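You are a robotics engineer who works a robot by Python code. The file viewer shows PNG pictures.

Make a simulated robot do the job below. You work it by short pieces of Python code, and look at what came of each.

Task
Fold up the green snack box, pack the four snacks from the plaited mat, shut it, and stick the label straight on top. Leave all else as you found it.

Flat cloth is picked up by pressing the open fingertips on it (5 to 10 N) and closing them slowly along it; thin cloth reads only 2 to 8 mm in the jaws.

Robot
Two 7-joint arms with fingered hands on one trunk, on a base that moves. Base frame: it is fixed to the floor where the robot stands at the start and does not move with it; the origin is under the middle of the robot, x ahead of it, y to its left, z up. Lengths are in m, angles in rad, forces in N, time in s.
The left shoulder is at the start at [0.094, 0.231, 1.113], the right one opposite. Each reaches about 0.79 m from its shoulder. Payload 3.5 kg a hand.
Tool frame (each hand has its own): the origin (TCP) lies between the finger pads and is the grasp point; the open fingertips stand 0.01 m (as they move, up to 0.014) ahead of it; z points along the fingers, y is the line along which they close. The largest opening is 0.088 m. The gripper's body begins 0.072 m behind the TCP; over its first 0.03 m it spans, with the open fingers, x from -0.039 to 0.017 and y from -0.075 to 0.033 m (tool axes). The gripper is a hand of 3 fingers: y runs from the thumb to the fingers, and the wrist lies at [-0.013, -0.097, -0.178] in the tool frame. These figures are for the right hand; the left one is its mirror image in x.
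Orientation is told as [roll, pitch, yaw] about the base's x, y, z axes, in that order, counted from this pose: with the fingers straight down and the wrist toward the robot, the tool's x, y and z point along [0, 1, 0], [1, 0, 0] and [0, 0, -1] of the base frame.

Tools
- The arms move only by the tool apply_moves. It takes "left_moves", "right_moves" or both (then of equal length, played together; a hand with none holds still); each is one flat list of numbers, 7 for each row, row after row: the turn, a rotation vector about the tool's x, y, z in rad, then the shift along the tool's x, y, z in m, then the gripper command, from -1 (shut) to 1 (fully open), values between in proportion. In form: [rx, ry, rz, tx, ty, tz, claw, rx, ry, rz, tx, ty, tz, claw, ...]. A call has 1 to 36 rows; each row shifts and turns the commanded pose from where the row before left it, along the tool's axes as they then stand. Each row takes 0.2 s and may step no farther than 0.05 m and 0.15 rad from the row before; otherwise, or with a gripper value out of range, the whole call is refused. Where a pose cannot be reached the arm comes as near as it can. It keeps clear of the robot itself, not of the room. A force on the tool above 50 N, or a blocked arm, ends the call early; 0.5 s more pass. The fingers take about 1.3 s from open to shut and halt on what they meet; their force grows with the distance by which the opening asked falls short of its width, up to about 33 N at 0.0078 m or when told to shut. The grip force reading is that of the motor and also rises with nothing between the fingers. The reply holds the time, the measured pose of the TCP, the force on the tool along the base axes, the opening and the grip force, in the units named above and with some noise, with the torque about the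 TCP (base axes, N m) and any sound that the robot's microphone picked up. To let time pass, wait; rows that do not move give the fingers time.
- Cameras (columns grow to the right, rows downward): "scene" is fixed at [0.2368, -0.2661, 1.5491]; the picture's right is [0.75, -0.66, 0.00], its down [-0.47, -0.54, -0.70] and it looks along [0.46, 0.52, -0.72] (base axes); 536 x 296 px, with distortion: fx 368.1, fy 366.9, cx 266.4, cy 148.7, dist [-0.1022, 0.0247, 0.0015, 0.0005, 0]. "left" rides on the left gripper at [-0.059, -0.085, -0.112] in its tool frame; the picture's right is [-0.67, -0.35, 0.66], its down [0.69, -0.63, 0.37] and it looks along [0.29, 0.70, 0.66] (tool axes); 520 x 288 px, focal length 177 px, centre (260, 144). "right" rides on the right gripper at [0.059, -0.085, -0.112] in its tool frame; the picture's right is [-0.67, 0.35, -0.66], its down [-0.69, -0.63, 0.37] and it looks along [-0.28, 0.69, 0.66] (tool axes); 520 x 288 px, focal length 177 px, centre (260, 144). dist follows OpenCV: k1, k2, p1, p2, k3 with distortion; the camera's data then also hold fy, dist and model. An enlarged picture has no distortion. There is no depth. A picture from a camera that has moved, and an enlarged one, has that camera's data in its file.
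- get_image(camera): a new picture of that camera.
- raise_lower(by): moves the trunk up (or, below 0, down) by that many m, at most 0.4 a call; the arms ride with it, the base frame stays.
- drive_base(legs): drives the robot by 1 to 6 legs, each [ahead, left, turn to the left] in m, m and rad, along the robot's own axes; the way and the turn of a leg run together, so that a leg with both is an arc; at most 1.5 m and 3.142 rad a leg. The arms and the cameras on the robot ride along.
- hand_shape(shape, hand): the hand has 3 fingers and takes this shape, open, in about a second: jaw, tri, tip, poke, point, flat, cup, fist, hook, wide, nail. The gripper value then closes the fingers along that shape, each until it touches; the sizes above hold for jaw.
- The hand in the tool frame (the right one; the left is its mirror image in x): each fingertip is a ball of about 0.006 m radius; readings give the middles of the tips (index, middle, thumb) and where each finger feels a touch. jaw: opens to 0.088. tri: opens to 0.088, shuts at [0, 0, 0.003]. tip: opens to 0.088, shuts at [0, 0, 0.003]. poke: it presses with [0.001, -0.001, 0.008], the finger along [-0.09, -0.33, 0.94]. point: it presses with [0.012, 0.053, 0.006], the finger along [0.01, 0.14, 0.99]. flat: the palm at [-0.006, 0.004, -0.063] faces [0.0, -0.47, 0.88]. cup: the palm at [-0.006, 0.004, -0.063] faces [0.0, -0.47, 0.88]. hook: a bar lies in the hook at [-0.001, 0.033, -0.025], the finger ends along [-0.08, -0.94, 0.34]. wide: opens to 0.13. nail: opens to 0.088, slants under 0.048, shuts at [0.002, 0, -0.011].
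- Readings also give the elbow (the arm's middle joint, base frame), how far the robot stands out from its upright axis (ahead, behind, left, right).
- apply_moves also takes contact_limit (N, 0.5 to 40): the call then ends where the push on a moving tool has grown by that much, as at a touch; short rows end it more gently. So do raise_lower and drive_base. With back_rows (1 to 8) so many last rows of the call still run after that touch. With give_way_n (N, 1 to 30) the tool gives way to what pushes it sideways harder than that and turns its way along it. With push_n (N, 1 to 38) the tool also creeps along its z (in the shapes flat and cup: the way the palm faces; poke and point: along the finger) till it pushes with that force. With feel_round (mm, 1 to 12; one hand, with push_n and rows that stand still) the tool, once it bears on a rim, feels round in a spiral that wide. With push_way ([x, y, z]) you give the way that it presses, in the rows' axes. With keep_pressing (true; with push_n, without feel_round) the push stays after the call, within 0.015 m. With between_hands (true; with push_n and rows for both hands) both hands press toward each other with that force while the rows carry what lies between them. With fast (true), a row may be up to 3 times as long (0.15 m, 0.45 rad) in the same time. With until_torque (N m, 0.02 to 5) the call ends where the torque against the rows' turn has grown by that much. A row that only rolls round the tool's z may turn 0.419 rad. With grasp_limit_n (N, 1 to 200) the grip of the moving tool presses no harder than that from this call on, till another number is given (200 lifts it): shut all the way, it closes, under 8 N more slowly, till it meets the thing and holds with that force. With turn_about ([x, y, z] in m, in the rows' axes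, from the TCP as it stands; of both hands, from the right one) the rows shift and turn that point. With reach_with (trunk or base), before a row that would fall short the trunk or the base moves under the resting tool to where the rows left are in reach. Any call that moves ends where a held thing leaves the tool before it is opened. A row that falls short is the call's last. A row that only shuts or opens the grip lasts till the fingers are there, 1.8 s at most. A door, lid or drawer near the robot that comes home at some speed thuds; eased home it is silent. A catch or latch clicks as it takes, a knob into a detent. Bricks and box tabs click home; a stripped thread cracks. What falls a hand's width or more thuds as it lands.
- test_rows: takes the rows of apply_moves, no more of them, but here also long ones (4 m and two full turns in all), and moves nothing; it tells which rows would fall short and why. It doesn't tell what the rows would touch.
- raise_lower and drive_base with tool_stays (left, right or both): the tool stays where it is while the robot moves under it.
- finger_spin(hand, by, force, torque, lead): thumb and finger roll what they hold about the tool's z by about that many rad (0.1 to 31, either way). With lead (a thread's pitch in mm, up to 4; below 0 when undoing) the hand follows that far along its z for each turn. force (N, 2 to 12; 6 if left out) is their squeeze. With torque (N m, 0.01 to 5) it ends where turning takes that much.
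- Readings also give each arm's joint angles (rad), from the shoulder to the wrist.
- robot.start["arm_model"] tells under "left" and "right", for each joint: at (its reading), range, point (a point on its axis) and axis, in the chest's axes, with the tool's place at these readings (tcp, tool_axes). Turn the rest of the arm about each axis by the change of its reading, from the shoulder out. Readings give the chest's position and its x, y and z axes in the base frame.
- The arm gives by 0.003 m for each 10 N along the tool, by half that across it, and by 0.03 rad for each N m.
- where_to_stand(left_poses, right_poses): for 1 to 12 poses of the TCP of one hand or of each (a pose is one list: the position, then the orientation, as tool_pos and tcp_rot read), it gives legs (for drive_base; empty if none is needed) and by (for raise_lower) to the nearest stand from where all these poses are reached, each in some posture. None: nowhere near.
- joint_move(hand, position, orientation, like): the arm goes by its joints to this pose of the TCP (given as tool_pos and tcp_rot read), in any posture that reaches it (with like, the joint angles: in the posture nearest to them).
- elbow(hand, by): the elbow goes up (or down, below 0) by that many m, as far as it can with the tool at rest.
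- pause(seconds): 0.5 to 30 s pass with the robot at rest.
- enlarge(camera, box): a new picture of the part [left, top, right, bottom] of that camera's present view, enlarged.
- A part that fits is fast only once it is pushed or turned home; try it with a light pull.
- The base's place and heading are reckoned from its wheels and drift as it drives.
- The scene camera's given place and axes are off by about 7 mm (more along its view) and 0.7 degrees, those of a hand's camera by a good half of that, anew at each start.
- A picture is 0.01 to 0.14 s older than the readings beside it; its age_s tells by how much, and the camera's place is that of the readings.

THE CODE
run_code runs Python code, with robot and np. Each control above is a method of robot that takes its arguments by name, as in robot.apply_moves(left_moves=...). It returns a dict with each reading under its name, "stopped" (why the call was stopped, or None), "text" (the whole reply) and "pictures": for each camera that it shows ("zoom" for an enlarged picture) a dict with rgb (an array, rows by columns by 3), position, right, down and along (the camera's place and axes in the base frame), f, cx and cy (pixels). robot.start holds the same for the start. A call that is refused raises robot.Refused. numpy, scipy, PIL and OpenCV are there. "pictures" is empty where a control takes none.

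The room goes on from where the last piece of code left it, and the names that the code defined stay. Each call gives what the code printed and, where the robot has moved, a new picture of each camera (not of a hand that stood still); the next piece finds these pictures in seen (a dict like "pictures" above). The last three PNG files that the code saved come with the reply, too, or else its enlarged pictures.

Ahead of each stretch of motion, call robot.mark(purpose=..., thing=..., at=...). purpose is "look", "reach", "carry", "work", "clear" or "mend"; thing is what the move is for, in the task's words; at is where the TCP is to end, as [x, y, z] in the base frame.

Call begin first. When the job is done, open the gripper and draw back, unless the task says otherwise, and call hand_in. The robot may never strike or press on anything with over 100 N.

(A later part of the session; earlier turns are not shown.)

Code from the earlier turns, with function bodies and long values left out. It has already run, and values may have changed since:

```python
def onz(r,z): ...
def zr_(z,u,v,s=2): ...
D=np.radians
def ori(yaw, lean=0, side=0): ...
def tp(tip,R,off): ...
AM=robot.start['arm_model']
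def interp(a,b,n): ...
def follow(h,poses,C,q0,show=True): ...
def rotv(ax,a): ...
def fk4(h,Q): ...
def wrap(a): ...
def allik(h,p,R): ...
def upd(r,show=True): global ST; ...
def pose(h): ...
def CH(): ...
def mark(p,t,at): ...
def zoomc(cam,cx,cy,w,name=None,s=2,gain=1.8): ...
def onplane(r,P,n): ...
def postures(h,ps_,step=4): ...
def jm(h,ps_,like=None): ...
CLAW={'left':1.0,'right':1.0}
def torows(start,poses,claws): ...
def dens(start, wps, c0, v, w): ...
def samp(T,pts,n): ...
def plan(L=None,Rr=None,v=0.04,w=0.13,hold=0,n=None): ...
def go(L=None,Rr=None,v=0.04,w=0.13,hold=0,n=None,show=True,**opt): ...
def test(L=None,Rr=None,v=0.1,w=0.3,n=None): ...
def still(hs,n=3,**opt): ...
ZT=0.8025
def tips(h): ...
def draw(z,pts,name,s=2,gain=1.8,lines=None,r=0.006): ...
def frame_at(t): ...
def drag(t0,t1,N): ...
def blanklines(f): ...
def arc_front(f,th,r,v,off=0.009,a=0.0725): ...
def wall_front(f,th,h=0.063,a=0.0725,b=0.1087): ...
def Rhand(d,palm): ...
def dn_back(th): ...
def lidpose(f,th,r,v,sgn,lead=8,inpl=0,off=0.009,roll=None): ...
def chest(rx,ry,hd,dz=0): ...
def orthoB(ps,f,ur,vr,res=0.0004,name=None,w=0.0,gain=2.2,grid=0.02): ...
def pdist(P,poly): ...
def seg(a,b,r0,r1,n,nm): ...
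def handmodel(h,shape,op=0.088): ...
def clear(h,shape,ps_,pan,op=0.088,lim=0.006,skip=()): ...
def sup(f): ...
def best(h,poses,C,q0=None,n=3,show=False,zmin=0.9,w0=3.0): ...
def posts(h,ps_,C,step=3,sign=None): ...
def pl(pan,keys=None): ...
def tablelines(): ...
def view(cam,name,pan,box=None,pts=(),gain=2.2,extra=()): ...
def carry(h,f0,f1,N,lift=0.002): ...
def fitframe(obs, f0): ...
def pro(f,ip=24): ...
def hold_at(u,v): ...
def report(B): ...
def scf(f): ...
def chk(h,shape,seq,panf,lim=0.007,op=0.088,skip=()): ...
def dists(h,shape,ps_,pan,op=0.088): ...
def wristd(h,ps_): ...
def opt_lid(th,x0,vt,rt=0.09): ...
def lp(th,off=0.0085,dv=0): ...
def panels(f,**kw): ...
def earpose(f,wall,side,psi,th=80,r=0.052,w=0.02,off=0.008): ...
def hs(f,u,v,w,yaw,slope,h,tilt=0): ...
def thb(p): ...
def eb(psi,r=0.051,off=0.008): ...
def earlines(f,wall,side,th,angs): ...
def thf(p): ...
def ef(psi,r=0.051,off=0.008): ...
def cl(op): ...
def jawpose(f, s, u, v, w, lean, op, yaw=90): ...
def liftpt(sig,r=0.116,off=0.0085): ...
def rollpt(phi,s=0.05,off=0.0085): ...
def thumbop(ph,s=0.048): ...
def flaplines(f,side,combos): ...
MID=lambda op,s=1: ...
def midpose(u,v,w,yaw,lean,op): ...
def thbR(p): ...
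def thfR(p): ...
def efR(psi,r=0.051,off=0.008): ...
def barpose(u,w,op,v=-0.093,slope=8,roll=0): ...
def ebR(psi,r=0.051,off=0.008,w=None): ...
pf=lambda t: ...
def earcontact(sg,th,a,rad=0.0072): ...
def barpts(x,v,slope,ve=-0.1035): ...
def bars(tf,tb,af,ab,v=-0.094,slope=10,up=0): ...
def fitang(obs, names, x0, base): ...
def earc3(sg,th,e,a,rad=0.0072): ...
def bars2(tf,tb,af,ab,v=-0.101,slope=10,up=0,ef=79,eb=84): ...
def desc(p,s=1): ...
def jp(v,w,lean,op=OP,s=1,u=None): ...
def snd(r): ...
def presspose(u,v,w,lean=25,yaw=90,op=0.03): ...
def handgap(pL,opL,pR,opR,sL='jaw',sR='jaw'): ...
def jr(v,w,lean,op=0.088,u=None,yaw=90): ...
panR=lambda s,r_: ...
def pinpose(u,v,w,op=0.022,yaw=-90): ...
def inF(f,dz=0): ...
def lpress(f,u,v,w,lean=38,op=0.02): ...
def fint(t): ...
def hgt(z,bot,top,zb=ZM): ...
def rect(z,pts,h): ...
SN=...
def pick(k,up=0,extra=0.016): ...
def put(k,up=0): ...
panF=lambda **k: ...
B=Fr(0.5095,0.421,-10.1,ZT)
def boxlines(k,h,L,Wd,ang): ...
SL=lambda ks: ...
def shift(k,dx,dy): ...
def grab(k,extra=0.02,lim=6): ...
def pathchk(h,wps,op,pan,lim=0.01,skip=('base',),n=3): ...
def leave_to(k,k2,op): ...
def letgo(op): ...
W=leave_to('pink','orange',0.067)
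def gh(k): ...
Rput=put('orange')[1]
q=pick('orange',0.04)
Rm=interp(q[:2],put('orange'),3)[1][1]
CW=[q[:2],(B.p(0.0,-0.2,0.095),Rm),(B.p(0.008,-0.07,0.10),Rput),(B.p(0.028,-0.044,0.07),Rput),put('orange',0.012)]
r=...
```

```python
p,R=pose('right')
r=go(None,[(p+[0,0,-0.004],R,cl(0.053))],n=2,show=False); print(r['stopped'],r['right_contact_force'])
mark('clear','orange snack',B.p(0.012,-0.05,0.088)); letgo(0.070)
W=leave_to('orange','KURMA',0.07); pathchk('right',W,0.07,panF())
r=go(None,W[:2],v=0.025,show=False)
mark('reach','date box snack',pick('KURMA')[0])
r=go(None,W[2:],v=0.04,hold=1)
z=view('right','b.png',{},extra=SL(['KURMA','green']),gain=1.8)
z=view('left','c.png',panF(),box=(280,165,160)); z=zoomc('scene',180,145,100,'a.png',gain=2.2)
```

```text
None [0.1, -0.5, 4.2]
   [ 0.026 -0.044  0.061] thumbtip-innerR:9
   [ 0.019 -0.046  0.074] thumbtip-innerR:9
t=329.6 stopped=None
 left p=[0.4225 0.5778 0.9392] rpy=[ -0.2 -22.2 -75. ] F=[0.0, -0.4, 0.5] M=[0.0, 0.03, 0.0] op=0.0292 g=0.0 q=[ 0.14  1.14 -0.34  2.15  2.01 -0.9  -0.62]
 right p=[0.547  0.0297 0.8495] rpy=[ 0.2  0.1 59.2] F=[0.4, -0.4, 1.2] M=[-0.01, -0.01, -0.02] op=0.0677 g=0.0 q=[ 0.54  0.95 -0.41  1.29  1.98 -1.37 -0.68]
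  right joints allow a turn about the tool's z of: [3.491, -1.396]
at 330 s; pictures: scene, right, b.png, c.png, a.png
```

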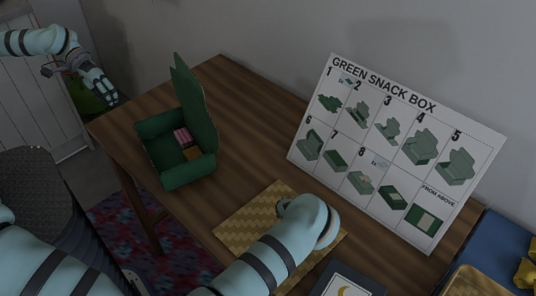

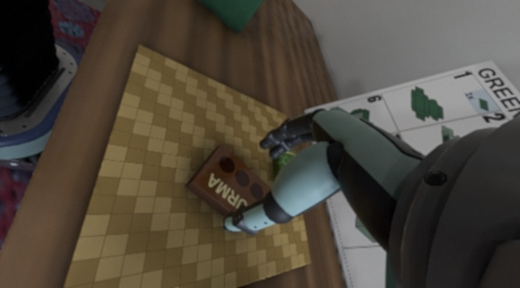

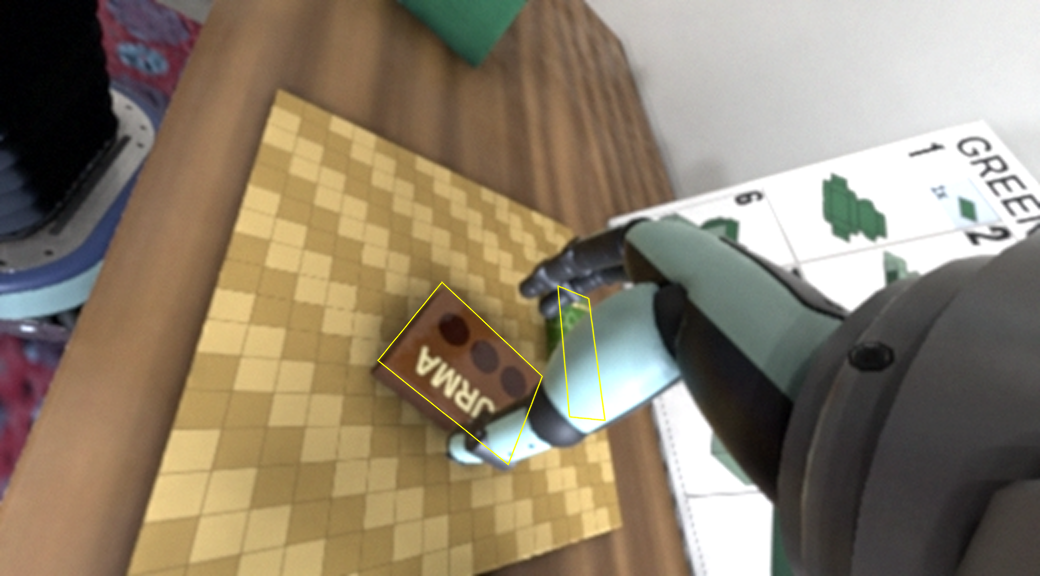

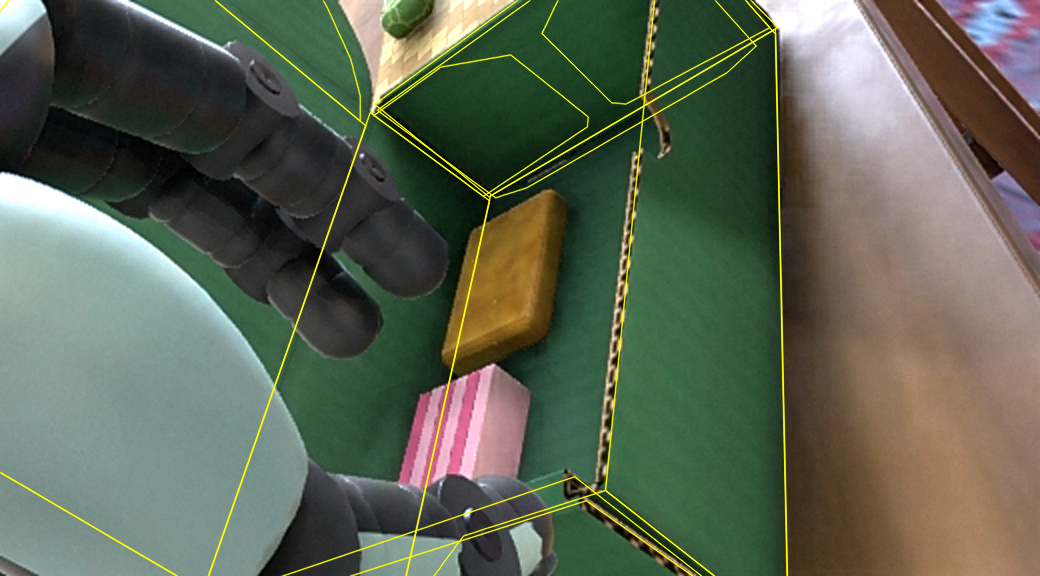

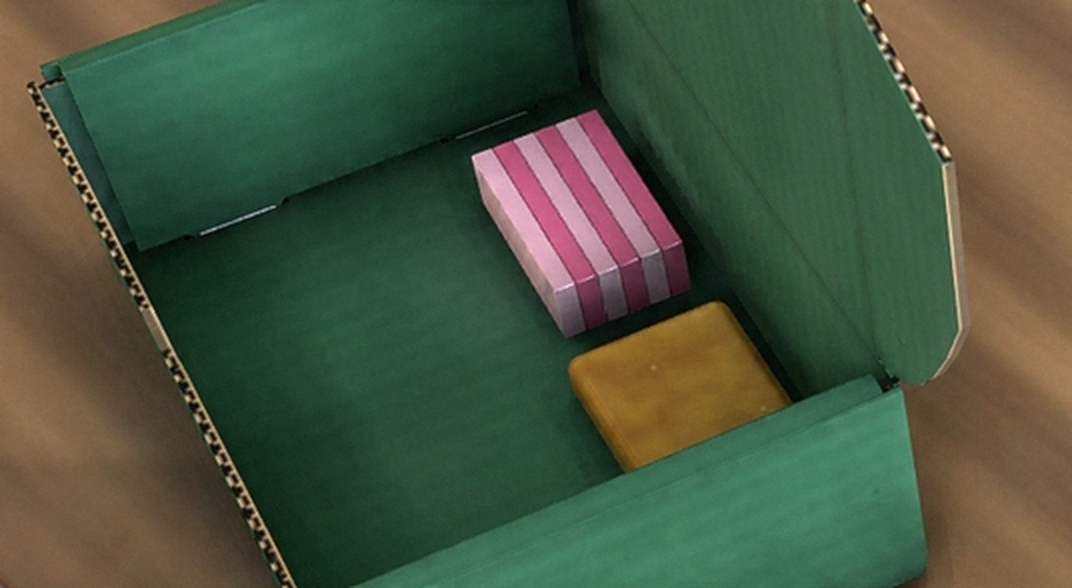

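```python
zl=robot.enlarge(camera='left',box=[200,120,360,209])['pictures']['zoom']
print('pink front',B.inv(onz(zr_(zl,529,389),ZT)),'orange front',B.inv(onz(zr_(zl,567,205),ZT+0.005)),B.inv(onz(zr_(zl,550,335),ZT+0.005)))
def grab(k,extra=0.018,lim=6):
    q=pick(k,0,extra); r=go(None,[(q[0]+[0,0,0.002],q[1],q[2])],v=0.008,contact_limit=5,show=False); print('down',r['stopped'],np.round(pose('right')[0],4),r['right_contact_force'])
    if r['stopped']: return r
    c=cl(SN[k]['wd']-0.016); rows=torows(pose('right'),[q[:2]]*3,[q[2],c,c]); r=upd(robot.apply_moves(right_moves=rows,grasp_limit_n=lim)); CLAW['right']=c
    return r
r=grab('KURMA')
Rput=put('KURMA')[1]; q=pick('KURMA',0.04); Rm=interp(q[:2],put('KURMA'),2)[0][1]
CW=[q[:2],(B.p(-0.01,-0.23,0.10),Rm),(B.p(-0.02,-0.06,0.10),Rput),(B.p(-0.021,0.035,0.092),Rput),put('KURMA',0.045),put('KURMA',0.026)]
pathchk('right',CW+[put('KURMA')],0.05,panF())
```

```text
pink front [0.0243 0.0081 0.    ] orange front [ 0.0141 -0.0659  0.005 ] [ 0.0126 -0.0059  0.005 ]
down None [0.5475 0.0306 0.8186] [0.3, 0.1, 0.0]
t=332.4 stopped=None
 left p=[0.4225 0.5779 0.9392] rpy=[ -0.3 -22.3 -75.1] F=[-0.8, 0.0, -0.3] M=[0.0, 0.01, 0.0] op=0.0292 g=0.0 q=[ 0.14  1.14 -0.34  2.15  2.01 -0.9  -0.62]
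 right p=[0.5473 0.0284 0.8166] rpy=[ 0.  -0.2 59.2] F=[0.6, 0.3, -1.0] M=[-0.02, 0.05, 0.0] op=0.0465 g=6.1 q=[ 0.53  0.89 -0.41  1.2   1.95 -1.33 -0.78]
  left_mean force: [0.23, -0.01, -0.12]
  right_mean force: [-0.1, -0.16, 0.12]
  right_touch: [[0.0051, 0.026, 0.0047], [-0.0088, 0.0248, 0.0021], [-0.0001, -0.0251, 0.0032]]
  right joints allow a turn about the tool's z of: [3.491, -0.873]
   [-0.021  0.044  0.012] thumb-front:10
at 332 s; pictures: scene, right, 526_zoom.png
```

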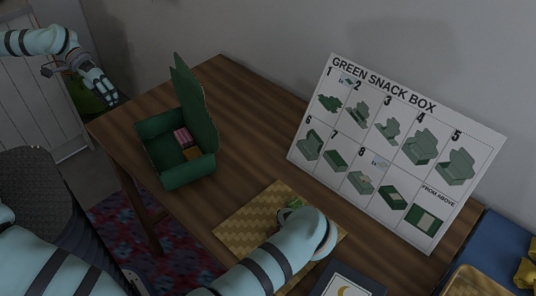

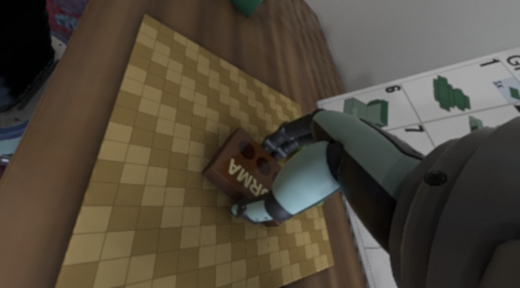

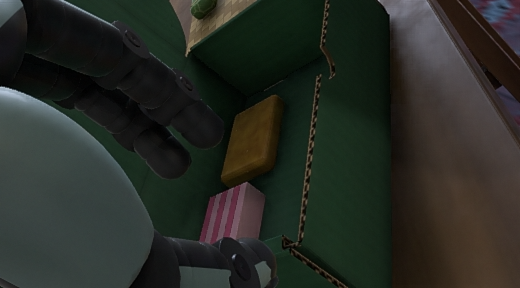

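```python
SN['KURMA']['to']=(-0.023,0.044); CW[-2:]=[put('KURMA',0.045),put('KURMA',0.022)]
Lq=(np.array([0.45,0.675,0.945]),ori(-80,22))
print([handgap(Lq,0.03,q,0.05) for q in CW[2:]],[handgap(pose('left'),0.03,q,0.05) for q in CW[2:]])
mark('carry','date box snack',put('KURMA')[0])
dl=dens(pose('left'),[Lq,(Lq[0]+[0,1e-4,0],Lq[1])],CLAW['left'],0.04,0.13)
dr=dens(pose('right'),CW,CLAW['right'],0.035,0.12); N=int(np.ceil(dr[0][-1])); PR_,CR=samp(*dr,N); PL,CL=samp(*dl,8); PL+=[PL[-1]]*(N-8); CL+=[CL[-1]]*(N-8)
r=upd(robot.apply_moves(left_moves=torows(pose('left'),PL,CL),right_moves=torows(pose('right'),PR_,CR)),False); print(r['stopped'],r['right_contact_force'],r['right_opening'],B.inv(pose('right')[0]))
if not r['stopped']:
    r=go(None,[put('KURMA',-0.003)],v=0.005,contact_limit=2.5)
    print(B.inv(pose('right')[0]))
    z=view('right','b.png',panF(),box=(240,170,300))
```

```text
['idx-cam 186', 'idx-cam 92', 'idx-cam 81', 'idx-cam 83'] ['idx-cam 90', 'idx-cam 2', 'idx-cam -18', 'idx-cam -15']
None [0.4, -0.5, -0.3] 0.0455 [-0.0202  0.0431  0.0333]
t=338.3 stopped=stopped in row 5 (right hand): the force on the tool changed by as much as was asked; the commanded pose now lies on the row's line, as far along as the tool got
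 left p=[0.4512 0.6726 0.9454] rpy=[  0.3 -22.1 -80. ] F=[-0.7, -0.7, 0.8] M=[0.02, 0.0, 0.03] op=0.0292 g=0.0 q=[ 0.11  1.2  -0.18  1.87  2.46 -1.23 -0.92]
 right p=[0.4955 0.4677 0.8193] rpy=[  0.1  -0.1 -10. ] F=[0.3, 0.1, 0.3] M=[0.0, -0.02, -0.01] op=0.0455 g=5.9 q=[ 0.74  0.   -1.02  1.46  0.56 -1.94  1.96]
  right_touch: [[0.0053, 0.0254, 0.0024], [-0.0095, 0.0241, 0.0029], [0.0008, -0.0267, 0.0034]]
  right joints allow a turn about the tool's z of: [0.349, -2.793]
  stopped in row 5 (right hand): the force on the tool changed by as much as was asked; the commanded pose now lies on the row's line, as far along as the tool got
[-0.022   0.0435  0.0168]
at 338 s; pictures: scene, right, left, b.png
```

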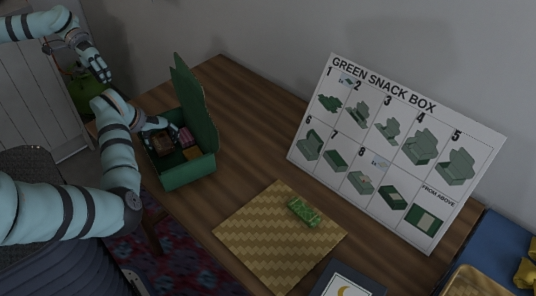

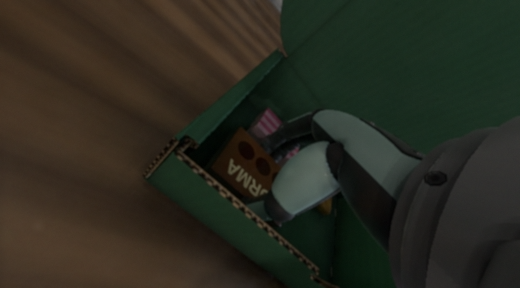

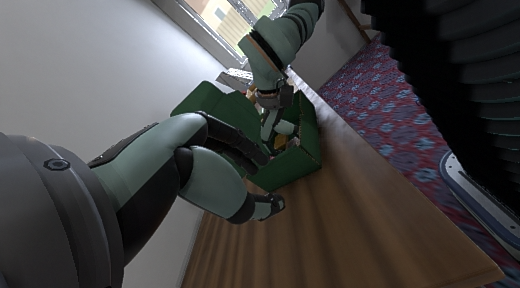

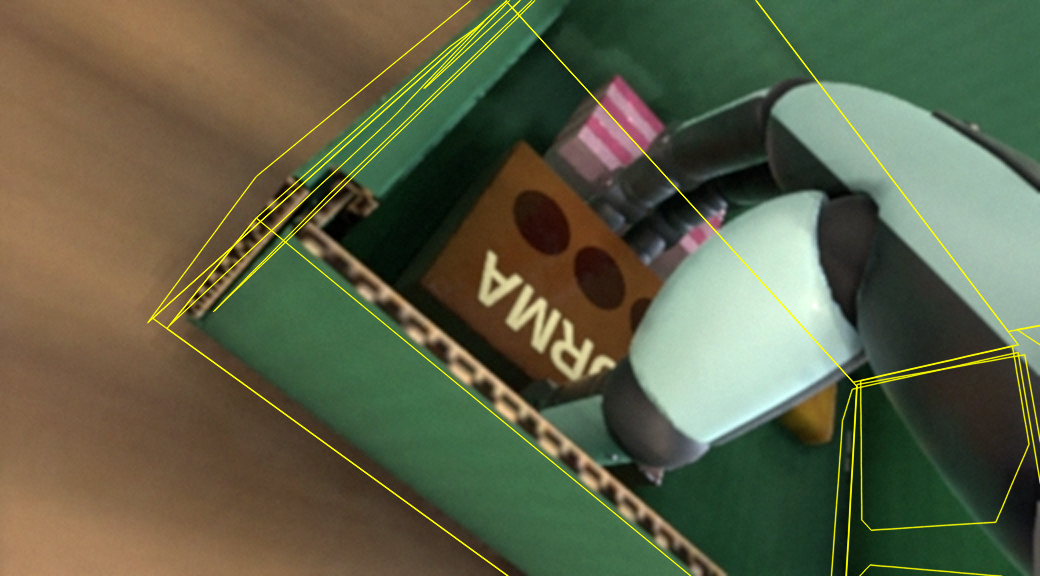

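```python
p,R=pose('right'); mark('clear','date box snack',B.p(-0.02,0.04,0.088))
r=go(None,[(p+[0,0,-0.002],R,cl(0.055))],n=2,show=False); print(r['stopped'],r['right_contact_force'],r['right_opening'])
W=leave_to('KURMA','green',0.055); W[2]=(B.p(-0.015,-0.17,0.10),W[2][1],W[2][2]); W.insert(3,(np.array([0.56,0.12,0.895]),W[3][1],W[3][2])); pathchk('right',W,0.055,panF())
r=go(None,W[:2],v=0.025,show=False)
mark('reach','green wrapped snack',pick('green')[0])
r=go(None,W[2:],v=0.04,hold=1)
z=view('right','b.png',{},extra=SL(['green']),gain=1.8)
z=zoomc('scene',180,145,100,'a.png',gain=2.2)
```

```text
None [-0.9, -0.3, 0.4] 0.0524
   [-0.023  0.043  0.026] thumbtip-front:7 thumb-front:8
   [-0.023  0.043  0.036] thumbtip-front:7 thumb-front:8
   [-0.024  0.043  0.046] thumbtip-front:7 thumb-front:8
   [-0.023  0.042  0.06 ] thumbtip-front:8
t=344.0 stopped=None
 left p=[0.451  0.672  0.9456] rpy=[  0.3 -22.1 -80. ] F=[-0.3, -0.6, 0.1] M=[-0.01, 0.01, -0.01] op=0.0292 g=0.0 q=[ 0.11  1.2  -0.18  1.87  2.46 -1.23 -0.92]
 right p=[0.6229 0.0517 0.8466] rpy=[-0.1 -0.2 -1.1] F=[0.6, -0.2, 0.3] M=[0.0, 0.0, 0.01] op=0.0502 g=0.0 q=[ 0.6   0.82 -0.51  1.42  1.   -1.14  0.76]
  right joints allow a turn about the tool's z of: [1.92, -1.396]
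at 344 s; pictures: scene, right, b.png, a.png
```

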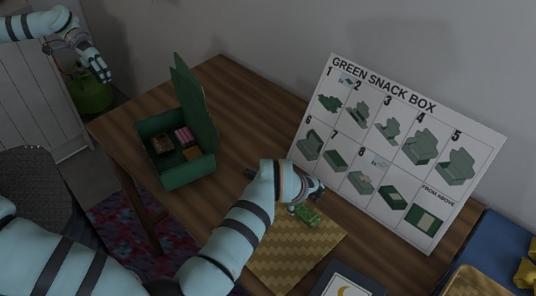

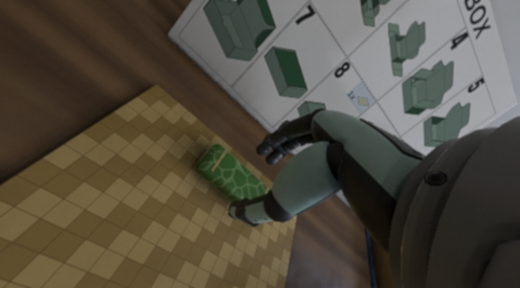

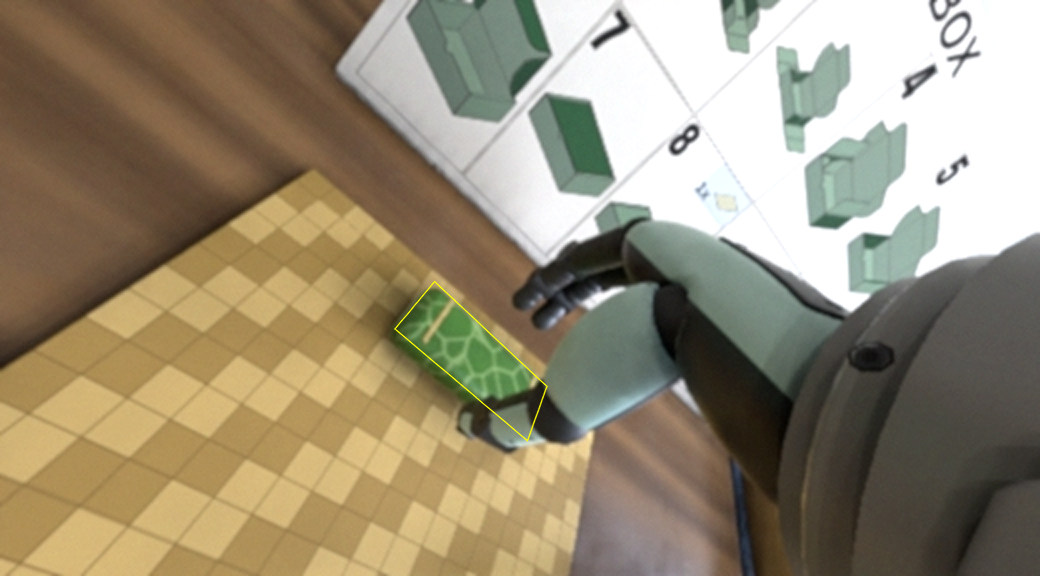

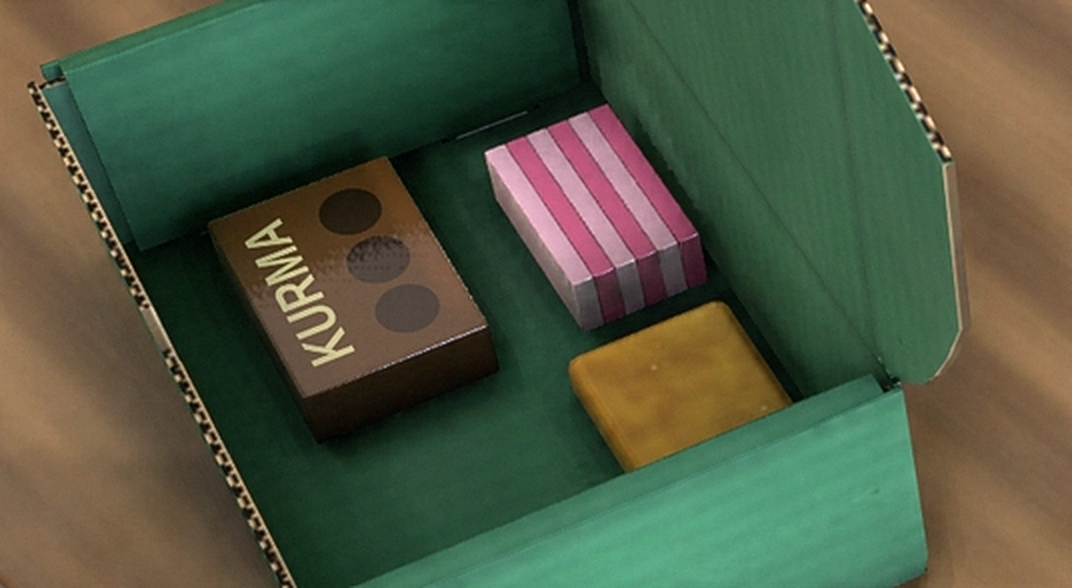

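```python
r=grab('green')
SN['green']['to']=(-0.029,-0.046)
Rput=put('green')[1]; q=pick('green',0.045)
CW=[q[:2],(np.array([0.53,0.17,0.895]),q[1]),(B.p(-0.025,-0.13,0.10),Rput),(B.p(-0.029,-0.052,0.095),Rput),put('green',0.06),put('green',0.028)]
pathchk('right',CW+[put('green')],0.032,panF())
if not r['stopped'] and r['right_opening']>0.024:
    mark('carry','green wrapped snack',put('green')[0])
    r=go(None,CW,v=0.035); print(B.inv(pose('right')[0]))
    z=view('right','b.png',panF(),box=(240,170,240)); z=zoomc('scene',180,150,100,'a.png',gain=2.2)
```

```text
down None [0.6296 0.0519 0.8204] [0.3, 0.2, 0.5]
t=346.9 stopped=None
 left p=[0.4511 0.6723 0.9454] rpy=[  0.3 -22.1 -80. ] F=[0.3, 0.2, -1.4] M=[-0.01, 0.0, -0.02] op=0.0292 g=0.2 q=[ 0.11  1.2  -0.18  1.87  2.46 -1.23 -0.92]
 right p=[0.6278 0.0544 0.815 ] rpy=[-0.2  0.5 -0.7] F=[1.1, 0.2, 2.0] M=[0.03, -0.04, 0.02] op=0.0277 g=6.1 q=[ 0.61  0.76 -0.54  1.3   0.96 -1.05  0.68]
  left_mean force: [0.12, 0.08, 0.12]
  right_mean force: [1.16, 0.57, 1.6]
  right_touch: [[0.007, 0.018, 0.007], [-0.009, 0.0155, 0.0031], [-0.0006, -0.0155, 0.0022]]
  right joints allow a turn about the tool's z of: [1.745, -1.047]
   [-0.029 -0.046  0.04 ] thumb-front:9 thumbtip-front:10
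   [-0.029 -0.046  0.031] thumb-front:8 thumbtip-front:9
   [-0.029 -0.046  0.022] thumb-front:5 thumbtip-front:9
   [-0.029 -0.046  0.012] thumb-front:3 thumbtip-front:8
t=350.7 stopped=None
 left p=[0.4511 0.6725 0.9454] rpy=[  0.3 -22.1 -80. ] F=[-0.2, -0.1, 0.3] M=[0.0, 0.01, 0.0] op=0.0292 g=0.1 q=[ 0.11  1.2  -0.18  1.87  2.46 -1.23 -0.92]
 right p=[0.4746 0.3772 0.8428] rpy=[  0.   -0.1 -10.1] F=[-0.6, -0.3, -1.0] M=[0.01, -0.01, 0.0] op=0.0257 g=6.4 q=[ 0.6   0.25 -0.96  1.85  0.67 -2.09  1.95]
  right_touch: [[0.0052, 0.0129, 0.0029], [-0.0098, 0.0121, 0.0029], [-0.0005, -0.0147, 0.0017]]
  right joints allow a turn about the tool's z of: [0.524, -5.585]
[-0.0267 -0.0492  0.0403]
at 351 s; pictures: scene, right, b.png, a.png
```

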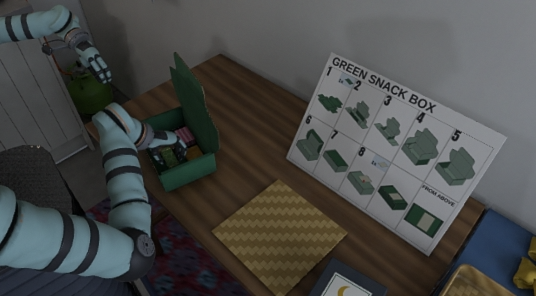

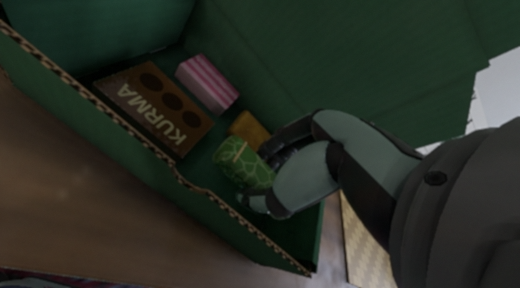

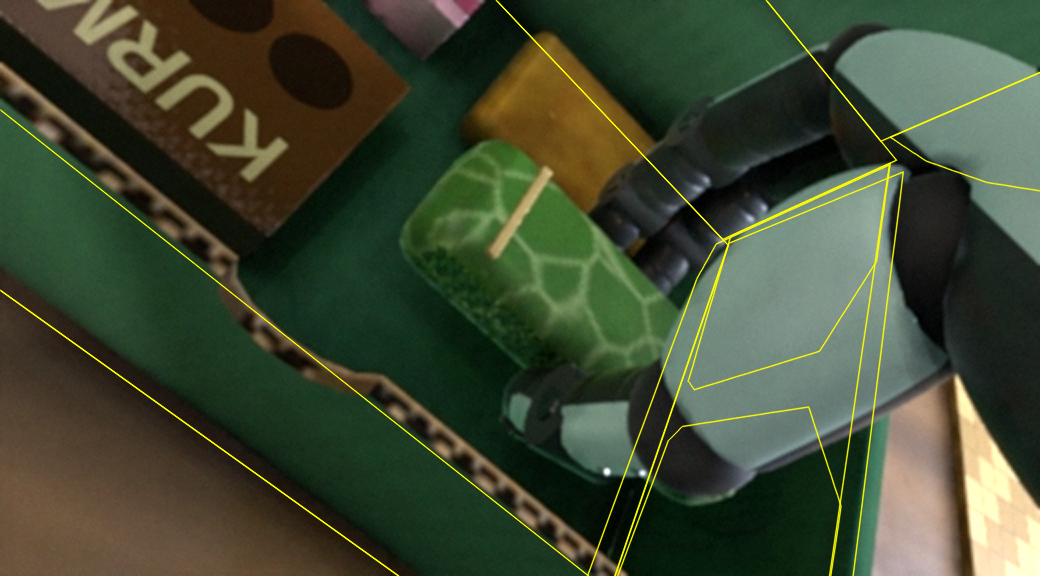

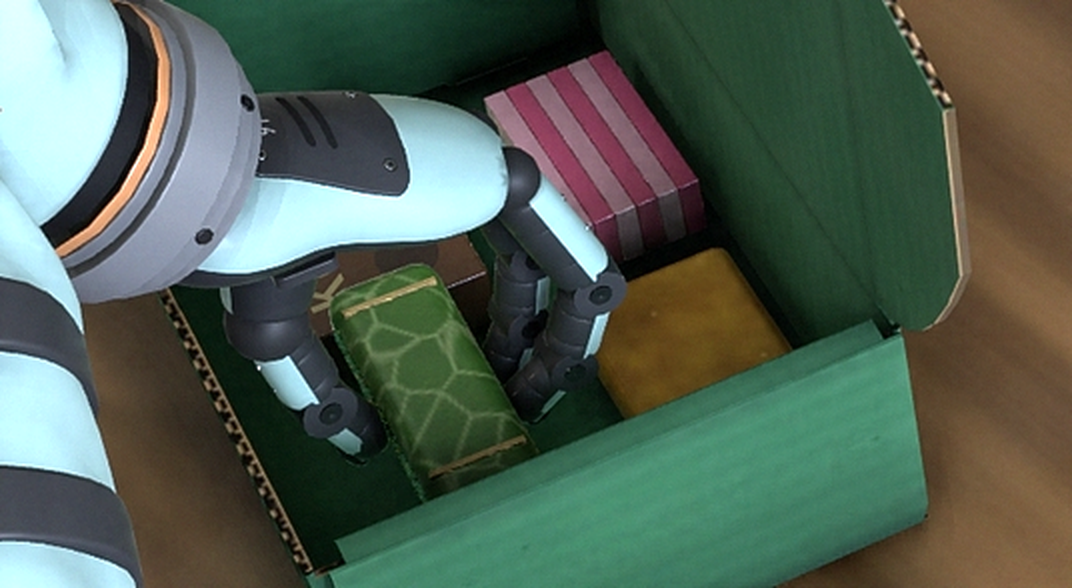

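```python
zz=robot.enlarge(camera='right',box=[120,103,360,236])['pictures']['zoom']
k1=B.inv(onz(zr_(zz,267,236),ZT+0.0175)); k2=B.inv(onz(zr_(zz,410,90),ZT+0.0175)); g1=B.inv(onz(zr_(zz,438,182),ZT+0.042)); sk=B.inv(onz(zr_(zz,520,213),ZT+0.049))
print(k1,k2,g1,sk)
p,R=pose('right'); dv=float(np.clip((k1[1]+k2[1])/2-0.004-(sk[1]+0.011),-0.003,0.006)); print('dv',dv)
tg=p+B.R@[-0.001,dv,0]; tg[2]=ZT+0.009
r=go(None,[(tg+[0,0,0.018],R),(tg,R)],v=0.006,contact_limit=2.5); print(B.inv(pose('right')[0]))
```

```text
[-0.0434  0.0042  0.0175] [0.0049 0.0037 0.0175] [-0.0273 -0.0096  0.042 ] [-0.0252 -0.0234  0.049 ]
dv 0.006
t=352.8 stopped=stopped in row 6 (right hand): the force on the tool changed by as much as was asked; the commanded pose now lies on the row's line, as far along as the tool got
 left p=[0.4512 0.6726 0.9453] rpy=[  0.3 -22.1 -80. ] F=[0.5, -0.6, 0.1] M=[-0.01, -0.02, 0.0] op=0.0292 g=0.0 q=[ 0.11  1.2  -0.18  1.87  2.46 -1.23 -0.92]
 right p=[0.476  0.3826 0.8133] rpy=[  0.   -0.1 -10.1] F=[0.6, -0.4, 0.0] M=[-0.03, 0.0, 0.0] op=0.0257 g=6.5 q=[ 0.6   0.25 -1.01  1.77  0.6  -1.98  1.95]
  right_touch: [[0.0047, 0.0127, 0.0035], [-0.0095, 0.0124, 0.0033], [0.0002, -0.0153, 0.0014]]
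  right joints allow a turn about the tool's z of: [0.524, -5.585]
  stopped in row 6 (right hand): the force on the tool changed by as much as was asked; the commanded pose now lies on the row's line, as far along as the tool got
[-0.0262 -0.0437  0.0108]
at 353 s; pictures: scene, right, 546_zoom.png
```

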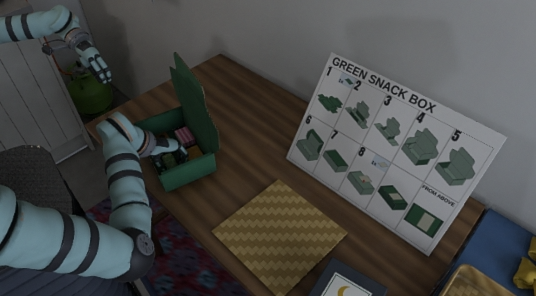

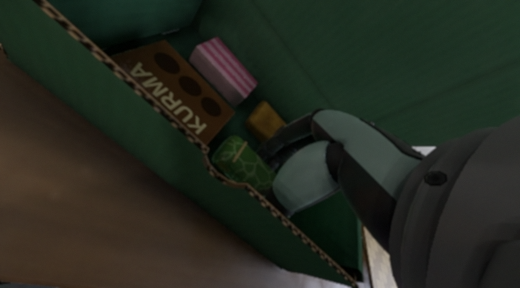

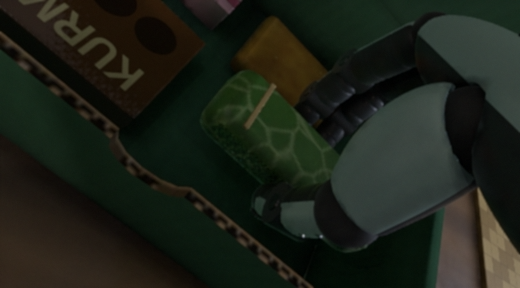

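```python
HU,HW=0.0738,0.0635   # lid hinge
def crease(al): return np.array([HU-0.136*np.cos(D(al)),0,HW+0.136*np.sin(D(al))])
def fork(h,th,kap=32,beta=28,s=0.033,v=0.06,al=88.5,op=0.028,back=0):
    sg=1 if h=='right' else -1; e=np.array([0,sg,0.]); t=np.array([-np.sin(D(th)),0,np.cos(D(th))]); n=np.array([np.cos(D(th)),0,np.sin(D(th))])
    z=e*np.cos(D(beta))-t*np.sin(D(beta)); t2=t*np.cos(D(beta))+e*np.sin(D(beta)); y=t2*np.cos(D(kap))+n*np.sin(D(kap)); x=np.cross(y,z)
    c=crease(al)+s*t-v*e-back*z
    return tp(B.p(c),B.R@np.stack([x,y,z],1),[0.0025*sg,0,0.002])+(cl(op),)
def holdpose(h,u=-0.04,w=0.045,op=0.009,tilt=40):
    sg=1 if h=='right' else -1   # right hand holds the left wall
    return (B.p(u,sg*0.1052,w),B.ori(sg*90,0,-sg*tilt),cl(op))
def dustpose(h,psi,p=0.04,q=0.05,op=0.03,dl=None,slope=15,off=0.0085):
    sg=1 if h=='right' else -1; dl=np.interp(psi,[0,60,150],[0,-5,-28]) if dl is None else dl
    t=D(psi); tip=np.array([HU-0.0013-p*np.sin(t)+off*np.cos(t),-sg*(0.0975+p*np.cos(t)+off*np.sin(t)),HW+q])
    z=np.array([-np.sin(D(dl))*np.cos(D(slope)),sg*np.cos(D(dl))*np.cos(D(slope)),-np.sin(D(slope))]); y=np.array([np.cos(D(dl)),sg*np.sin(D(dl)),0]); x=np.cross(y,z)
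    return tp(B.p(tip),B.R@np.stack([x,y,z],1),[-0.002*sg,op/2+0.006,0.003])+(cl(op),)
for h,o_h in(('right','left'),('left','right')):
    FK=[fork(h,0,65,back=0.05),fork(h,0,60),fork(h,0,32)]+[fork(h,t_,32-11*min(1,t_/15)) for t_ in(15,40,65,90)]
    print(h,'fork',[round(wristd(h,q),2) for q in FK])
    for q,g in zip(FK,[0,0,0,15,40,65,90]): print('   ',g,clear(h,'jaw',q,panF(tuck=g),0.028,lim=0.006),'|',handgap(q,0.028,holdpose(o_h),0.009) if h=='left' else handgap(holdpose(o_h),0.009,q,0.028))
    c,pth=best(h,[q[:2] for q in FK],CH(),show=True)
    DS=[dustpose(h,a) for a in(0,30,60,90,120,145)]
    print(h,'dust',[round(wristd(h,q),2) for q in DS])
    for q,g in zip(DS,(0,30,60,90,120,145)): print('   ',g,clear(h,'jaw',q,panF(tuck=50,**{'dR' if h=='right' else 'dL':g}),0.03,lim=0.006),'|',handgap(q,0.03,holdpose(o_h),0.009) if h=='left' else handgap(holdpose(o_h),0.009,q,0.03))
    print('cost',best(h,[q[:2] for q in DS],CH())[0],'hold',o_h,round(wristd(o_h,holdpose(o_h)),2),clear(o_h,'jaw',holdpose(o_h),panF(),0.009,lim=0.006),best(o_h,[holdpose(o_h,w=0.09)[:2],holdpose(o_h)[:2]],CH())[0])
print(AM['right']['range'])
```

```text
right fork [np.float64(0.38), np.float64(0.4), np.float64(0.44), np.float64(0.46), np.float64(0.46), np.float64(0.46), np.float64(0.47)]
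    0  | cuff-thumbtip 149
    0  | cuff-thumbtip 130
    0 thumbtip-tuck:0 thumb-tuck:1 idxtip-tuck:2 idx-tuck:6 | palm-cam 123
    15 thumb-tuck:-3 thumbtip-tuck:-3 idxtip-tuck:-2 idx-tuck:2 | palm-cam 97
    40 thumb-tuck:-3 thumbtip-tuck:-3 idxtip-tuck:-2 idx-tuck:2 | mid-cam 73
    65 thumb-tuck:-4 thumbtip-tuck:-3 idxtip-tuck:-2 idx-tuck:2 | mid-cam 68
    90 thumb-tuck:-4 thumbtip-tuck:-3 idxtip-tuck:-2 idx-tuck:2 | cuff-idx 67
cost 0.4
right [ 1.66  1.15 -2.05  1.98  1.8   0.69  0.43] [ 0.32 -0.04  1.28] 0.48
right [ 1.63  0.98 -2.05  1.88  1.8   0.8   0.31] [ 0.35 -0.    1.26] 0.52
right [ 1.56  0.93 -2.05  1.68  1.21  1.    0.32] [0.36 0.01 1.24] 0.52
right [ 1.54  0.9  -2.05  1.61  0.97  1.17 -0.01] [0.36 0.01 1.23] 0.52
right [ 1.5   0.89 -2.05  1.62  0.85  1.28 -0.46] [0.36 0.01 1.22] 0.52
right [ 1.47  0.87 -2.05  1.58  0.71  1.36 -0.88] [0.36 0.01 1.21] 0.52
right [ 1.43  0.83 -2.05  1.52  0.56  1.4  -1.26] [0.36 0.02 1.19] 0.52
right dust [np.float64(0.43), np.float64(0.41), np.float64(0.39), np.float64(0.38), np.float64(0.37), np.float64(0.38)]
    0 midtip-dustR:0 idxtip-dustR:1 | mid-thumbtip 83
    30 idxtip-dustR:-0 midtip-dustR:1 | mid-thumb 64
    60 idxtip-dustR:-1 midtip-dustR:2 | mid-thumb 48
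    90 idxtip-dustR:-1 midtip-dustR:2 | mid-cuff 30
    120 idxtip-dustR:-1 midtip-dustR:2 | mid-cuff -2
    145 idxtip-dustR:-1 midtip-dustR:2 | palm-cuff -18
cost 0.14394558674762162 hold left 0.4 midtip-outerR:-1 idxtip-outerR:-1 thumbtip-innerR:0 midtip-earFR:2 idxtip-earFR:2 thumbtip-earFR:4 thumb-front:5 idxtip-innerR:6 midtip-innerR:6 0.013613513826856065
left fork [np.float64(0.45), np.float64(0.46), np.float64(0.51), np.float64(0.52), np.float64(0.52), np.float64(0.52), np.float64(0.54)]
    0  | thumbtip-cuff 149
    0  | thumbtip-cuff 130
    0 thumbtip-tuck:0 thumb-tuck:1 idxtip-tuck:2 idx-tuck:6 | cam-palm 123
    15 thumb-tuck:-3 thumbtip-tuck:-3 idxtip-tuck:-2 idx-tuck:2 | cam-palm 97
    40 thumb-tuck:-3 thumbtip-tuck:-3 idxtip-tuck:-2 idx-tuck:2 | cam-mid 73
    65 thumb-tuck:-4 thumbtip-tuck:-3 idxtip-tuck:-2 idx-tuck:2 | cam-mid 68
    90 thumb-tuck:-4 thumbtip-tuck:-3 idxtip-tuck:-2 idx-tuck:2 | idx-cuff 67
cost 0.6
left [ 1.63  1.14 -2.05  1.61  0.81  0.79  1.32] [0.36 0.83 1.27] 0.52
left [ 1.59  1.02 -2.05  1.59  0.95  0.83  1.09] [0.38 0.8  1.25] 0.52
left [ 1.52  0.9  -2.05  1.32  0.61  1.28  0.77] [0.39 0.78 1.23] 0.52
left [ 1.5   0.85 -2.05  1.23  0.46  1.53  0.32] [0.4  0.77 1.21] 0.52
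left [ 1.47  0.85 -2.05  1.25  0.37  1.67 -0.19] [0.4  0.77 1.21] 0.52
left [ 1.43  0.83 -2.05  1.21  0.23  1.79 -0.67] [0.4  0.77 1.19] 0.52
left [ 1.4   0.78 -2.05  1.12  0.09  1.9  -1.14] [0.4  0.76 1.18] 0.52
left dust [np.float64(0.51), np.float64(0.48), np.float64(0.46), np.float64(0.43), np.float64(0.4), np.float64(0.4)]
    0 midtip-dustL:0 idxtip-dustL:1 | thumbtip-mid 83
    30 idxtip-dustL:-0 midtip-dustL:1 | thumb-mid 64
    60 idxtip-dustL:-1 midtip-dustL:2 | thumb-mid 48
    90 idxtip-dustL:-1 midtip-dustL:2 | cuff-mid 30
    120 idxtip-dustL:-1 midtip-dustL:2 | cuff-mid -2
    145 idxtip-dustL:-1 midtip-dustL:2 | cuff-palm -18
cost 0.1583380501016432 hold right 0.46 idxtip-outerL:-1 midtip-outerL:-1 thumbtip-innerL:0 idxtip-earFL:2 midtip-earFL:2 thumbtip-earFL:4 thumb-front:5 idxtip-innerL:6 midtip-innerL:6 0.016433686066827165
[[-1.15192, 2.96706], [-0.40143, 2.56563], [-2.56563, 2.56563], [0.03491, 2.51327], [-2.86234, 2.86234], [-2.86234, 2.86234], [-3.00197, 3.00197]]
at 353 s; pictures: none, as the robot has not moved
```

```python
for dle,slope,op_,tilt in((-15,15,0.03,45),(-8,15,0.04,45),(-12,30,0.03,45),(-5,30,0.04,45),(-15,35,0.03,45),(-20,40,0.03,45)):
    out=[]
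    for a in(90,120,145):
        q=dustpose('left',a,op=op_,dl=np.interp(a,[0,60,150],[0,0,dle]),slope=slope)
        out.append(clear('left','jaw',q,panF(tuck=50,dL=a),op_,lim=0.005)+' | '+handgap(q,op_,holdpose('right',u=-0.042,tilt=tilt),0.009))
    print(dle,slope,op_,tilt,out)
print(clear('right','jaw',holdpose('right',u=-0.042,tilt=45),panF(),0.009,lim=0.008))
h='left'; FK=[fork(h,0,65,back=0.07),fork(h,0,60),fork(h,0,32)]+[fork(h,t_,32-11*min(1,t_/15)) for t_ in(15,40,65,90)]
p,R=pose('right')
r=robot.test_rows(**plan(FK,None,0.1,0.3)); print(r['text'])
h='right'; FK=[(p+[0,0,0.09],R),(B.p(0.0,-0.17,0.17),B.ori(60,30)),fork(h,0,65,back=0.07),fork(h,0,60),fork(h,0,32)]+[fork(h,t_,32-11*min(1,t_/15)) for t_ in(15,40,65,90)]
r=robot.test_rows(**plan(None,FK,0.1,0.3)); print(r['text'])
```

```text
-15 15 0.03 45 ['idxtip-dustL:-1 midtip-dustL:2 | thumb-mid 45', 'idxtip-dustL:-1 midtip-dustL:2 | cuff-mid 18', 'idxtip-dustL:-1 midtip-dustL:2 idx-dustL:3 | cuff-mid 4']
-8 15 0.04 45 ['idxtip-dustL:-1 midtip-dustL:2 | thumb-mid 41', 'idxtip-dustL:-1 midtip-dustL:2 | cuff-mid 26', 'idxtip-dustL:-1 midtip-dustL:2 idx-dustL:2 | cuff-mid 13']
-12 30 0.03 45 ['idxtip-dustL:-3 midtip-dustL:4 | thumb-mid 51', 'idxtip-dustL:-3 midtip-dustL:4 idx-dustL:5 | cuff-mid 34', 'idxtip-dustL:-2 idx-dustL:0 midtip-dustL:3 | cuff-palm 25']
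-5 30 0.04 45 ['idxtip-dustL:-3 midtip-dustL:4 | thumb-mid 46', 'idxtip-dustL:-3 midtip-dustL:4 idx-dustL:4 | cuff-mid 39', 'idxtip-dustL:-2 idx-dustL:-0 midtip-dustL:3 mid-dustL:4 | cuff-mid 32']
-15 35 0.03 45 ['idxtip-dustL:-4 midtip-dustL:4 | thumb-mid 53', 'idxtip-dustL:-3 idx-dustL:4 midtip-dustL:4 | cuff-palm 36', 'idxtip-dustL:-3 idx-dustL:-0 midtip-dustL:4 | cuff-palm 27']
-20 40 0.03 45 ['idxtip-dustL:-4 midtip-dustL:5 | thumb-mid 54', 'idxtip-dustL:-4 idx-dustL:3 midtip-dustL:5 | cuff-palm 35', 'idxtip-dustL:-3 idx-dustL:-0 midtip-dustL:4 | cuff-palm 27']
midtip-outerL:-1 idxtip-outerL:-1 thumbtip-innerL:0 thumb-front:1 midtip-earFL:2 idxtip-earFL:2 thumbtip-earFL:4 midtip-innerL:6 idxtip-innerL:6 thumbtip-outerL:7 thumb-innerL:7
every row is in reach
left fingertips at the last pose, as now bent (base frame): [[0.538, 0.466, 1.007], [0.543, 0.469, 1.02], [0.578, 0.481, 0.996]]
every row is in reach
right fingertips at the last pose, as now bent (base frame): [[0.522, 0.367, 1.006], [0.525, 0.365, 1.019], [0.55, 0.344, 0.997]]
at 353 s; pictures: scene
```

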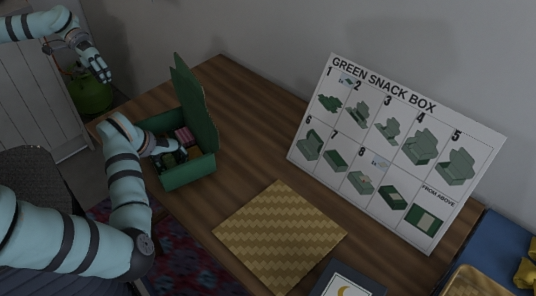

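```python
def hold2(h,w=0.045,op=0.009,back=0):
    q=holdpose(h,u=-0.038,w=w,op=op,tilt=42); return (q[0]-q[1][:,2]*back,q[1],q[2])
p,R=pose('right')
RW=[(p+[0,0,0.04],R,cl(0.038)),(p+B.R@[0,0.005,0.08],R,cl(0.036)),(B.p(-0.045,0.04,0.105),B.ori(50,0,-22),cl(0.034)),hold2('right',op=0.034,back=0.06),hold2('right',op=0.034)]
f0=fork('left',0,65,back=0.075); pl_,Rl=pose('left')
LW=[(B.p(-0.02,0.22,0.245),interp((pl_,Rl),f0[:2],2)[0][1],cl(0.028)),f0]
pathchk('right',RW,0.035,panF(),lim=0.007); pathchk('left',LW,0.028,panF(),lim=0.02)
dl=dens((pl_,Rl),LW,CLAW['left'],0.04,0.13); dr=dens((p,R),RW,cl(0.038),0.03,0.13); N=int(np.ceil(max(dl[0][-1],dr[0][-1]))); PL,CL=samp(*dl,N); PR_,CR=samp(*dr,N)
print(N,[handgap(a1,0.03,b1,0.035) for a1,b1 in zip(PL,PR_)][::2])
kw=dict(left_moves=torows((pl_,Rl),PL,CL),right_moves=torows((p,R),PR_,CR)); t_=robot.test_rows(**kw); print(t_['text'].split('\n')[0])
```

```text
[-0.051  0.105  0.06 ] thumb-front:6
   [-0.038  0.105  0.045] thumb-front:5
18 ['idx-cam 169', 'idx-cam 166', 'idxtip-cam 172', 'idxtip-palm 161', 'idxtip-palm 147', 'thumbtip-mid 128', 'thumbtip-mid 122', 'thumbtip-mid 146', 'thumbtip-cuff 165']
every row is in reach
at 353 s; pictures: scene
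```

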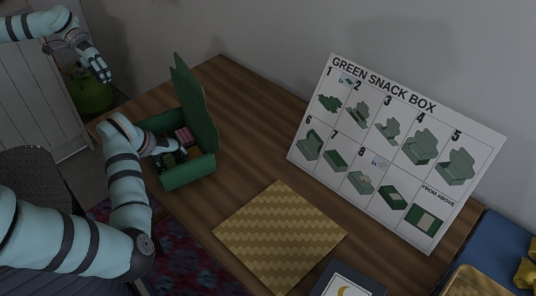

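```python
def hold2(h,w=0.045,op=0.009,back=0):
    q=holdpose(h,u=-0.034,w=w,op=op,tilt=42); return (q[0]-q[1][:,2]*back,q[1],q[2])
mark('clear','green wrapped snack',RW[1][0]); letgo(0.038)
RW[-2:]=[hold2('right',op=0.034,back=0.065),hold2('right',op=0.034,back=0.035)]
mark('reach','left wall and tuck flap of the green snack box',hold2('right')[0])
p,R=pose('right')
dl=dens(pose('left'),LW,CLAW['left'],0.04,0.13); dr=dens((p,R),RW,cl(0.038),0.03,0.13); N=int(np.ceil(max(dl[0][-1],dr[0][-1]))); PL,CL=samp(*dl,N); PR_,CR=samp(*dr,N)
r=upd(robot.apply_moves(left_moves=torows(pose('left'),PL,CL),right_moves=torows((p,R),PR_,CR))); CLAW['left']=CL[-1]; CLAW['right']=CR[-1]
z=view('right','b.png',panF(),box=(260,170,300)); z=view('left','c.png',panF(),box=(260,170,300))
```

```text
t=358.0 stopped=None
 left p=[0.6027 0.5366 1.0682] rpy=[-59.6 -21.9 -22.6] F=[-0.1, -0.1, 0.5] M=[0.01, 0.06, 0.03] op=0.0281 g=0.1 q=[ 0.67  0.95 -0.48  1.6   2.44 -0.81  0.02]
 right p=[0.4733 0.5342 0.8737] rpy=[-42.1   0.1  80. ] F=[0.4, 0.1, 0.6] M=[0.0, -0.02, 0.0] op=0.0351 g=0.0 q=[ 1.18  0.21 -1.54  1.72  0.48 -1.28  0.77]
  left joints allow a turn about the tool's z of: [1.222, -2.443]
  right joints allow a turn about the tool's z of: [1.222, -1.745]
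at 358 s; pictures: scene, right, left, b.png, c.png
```

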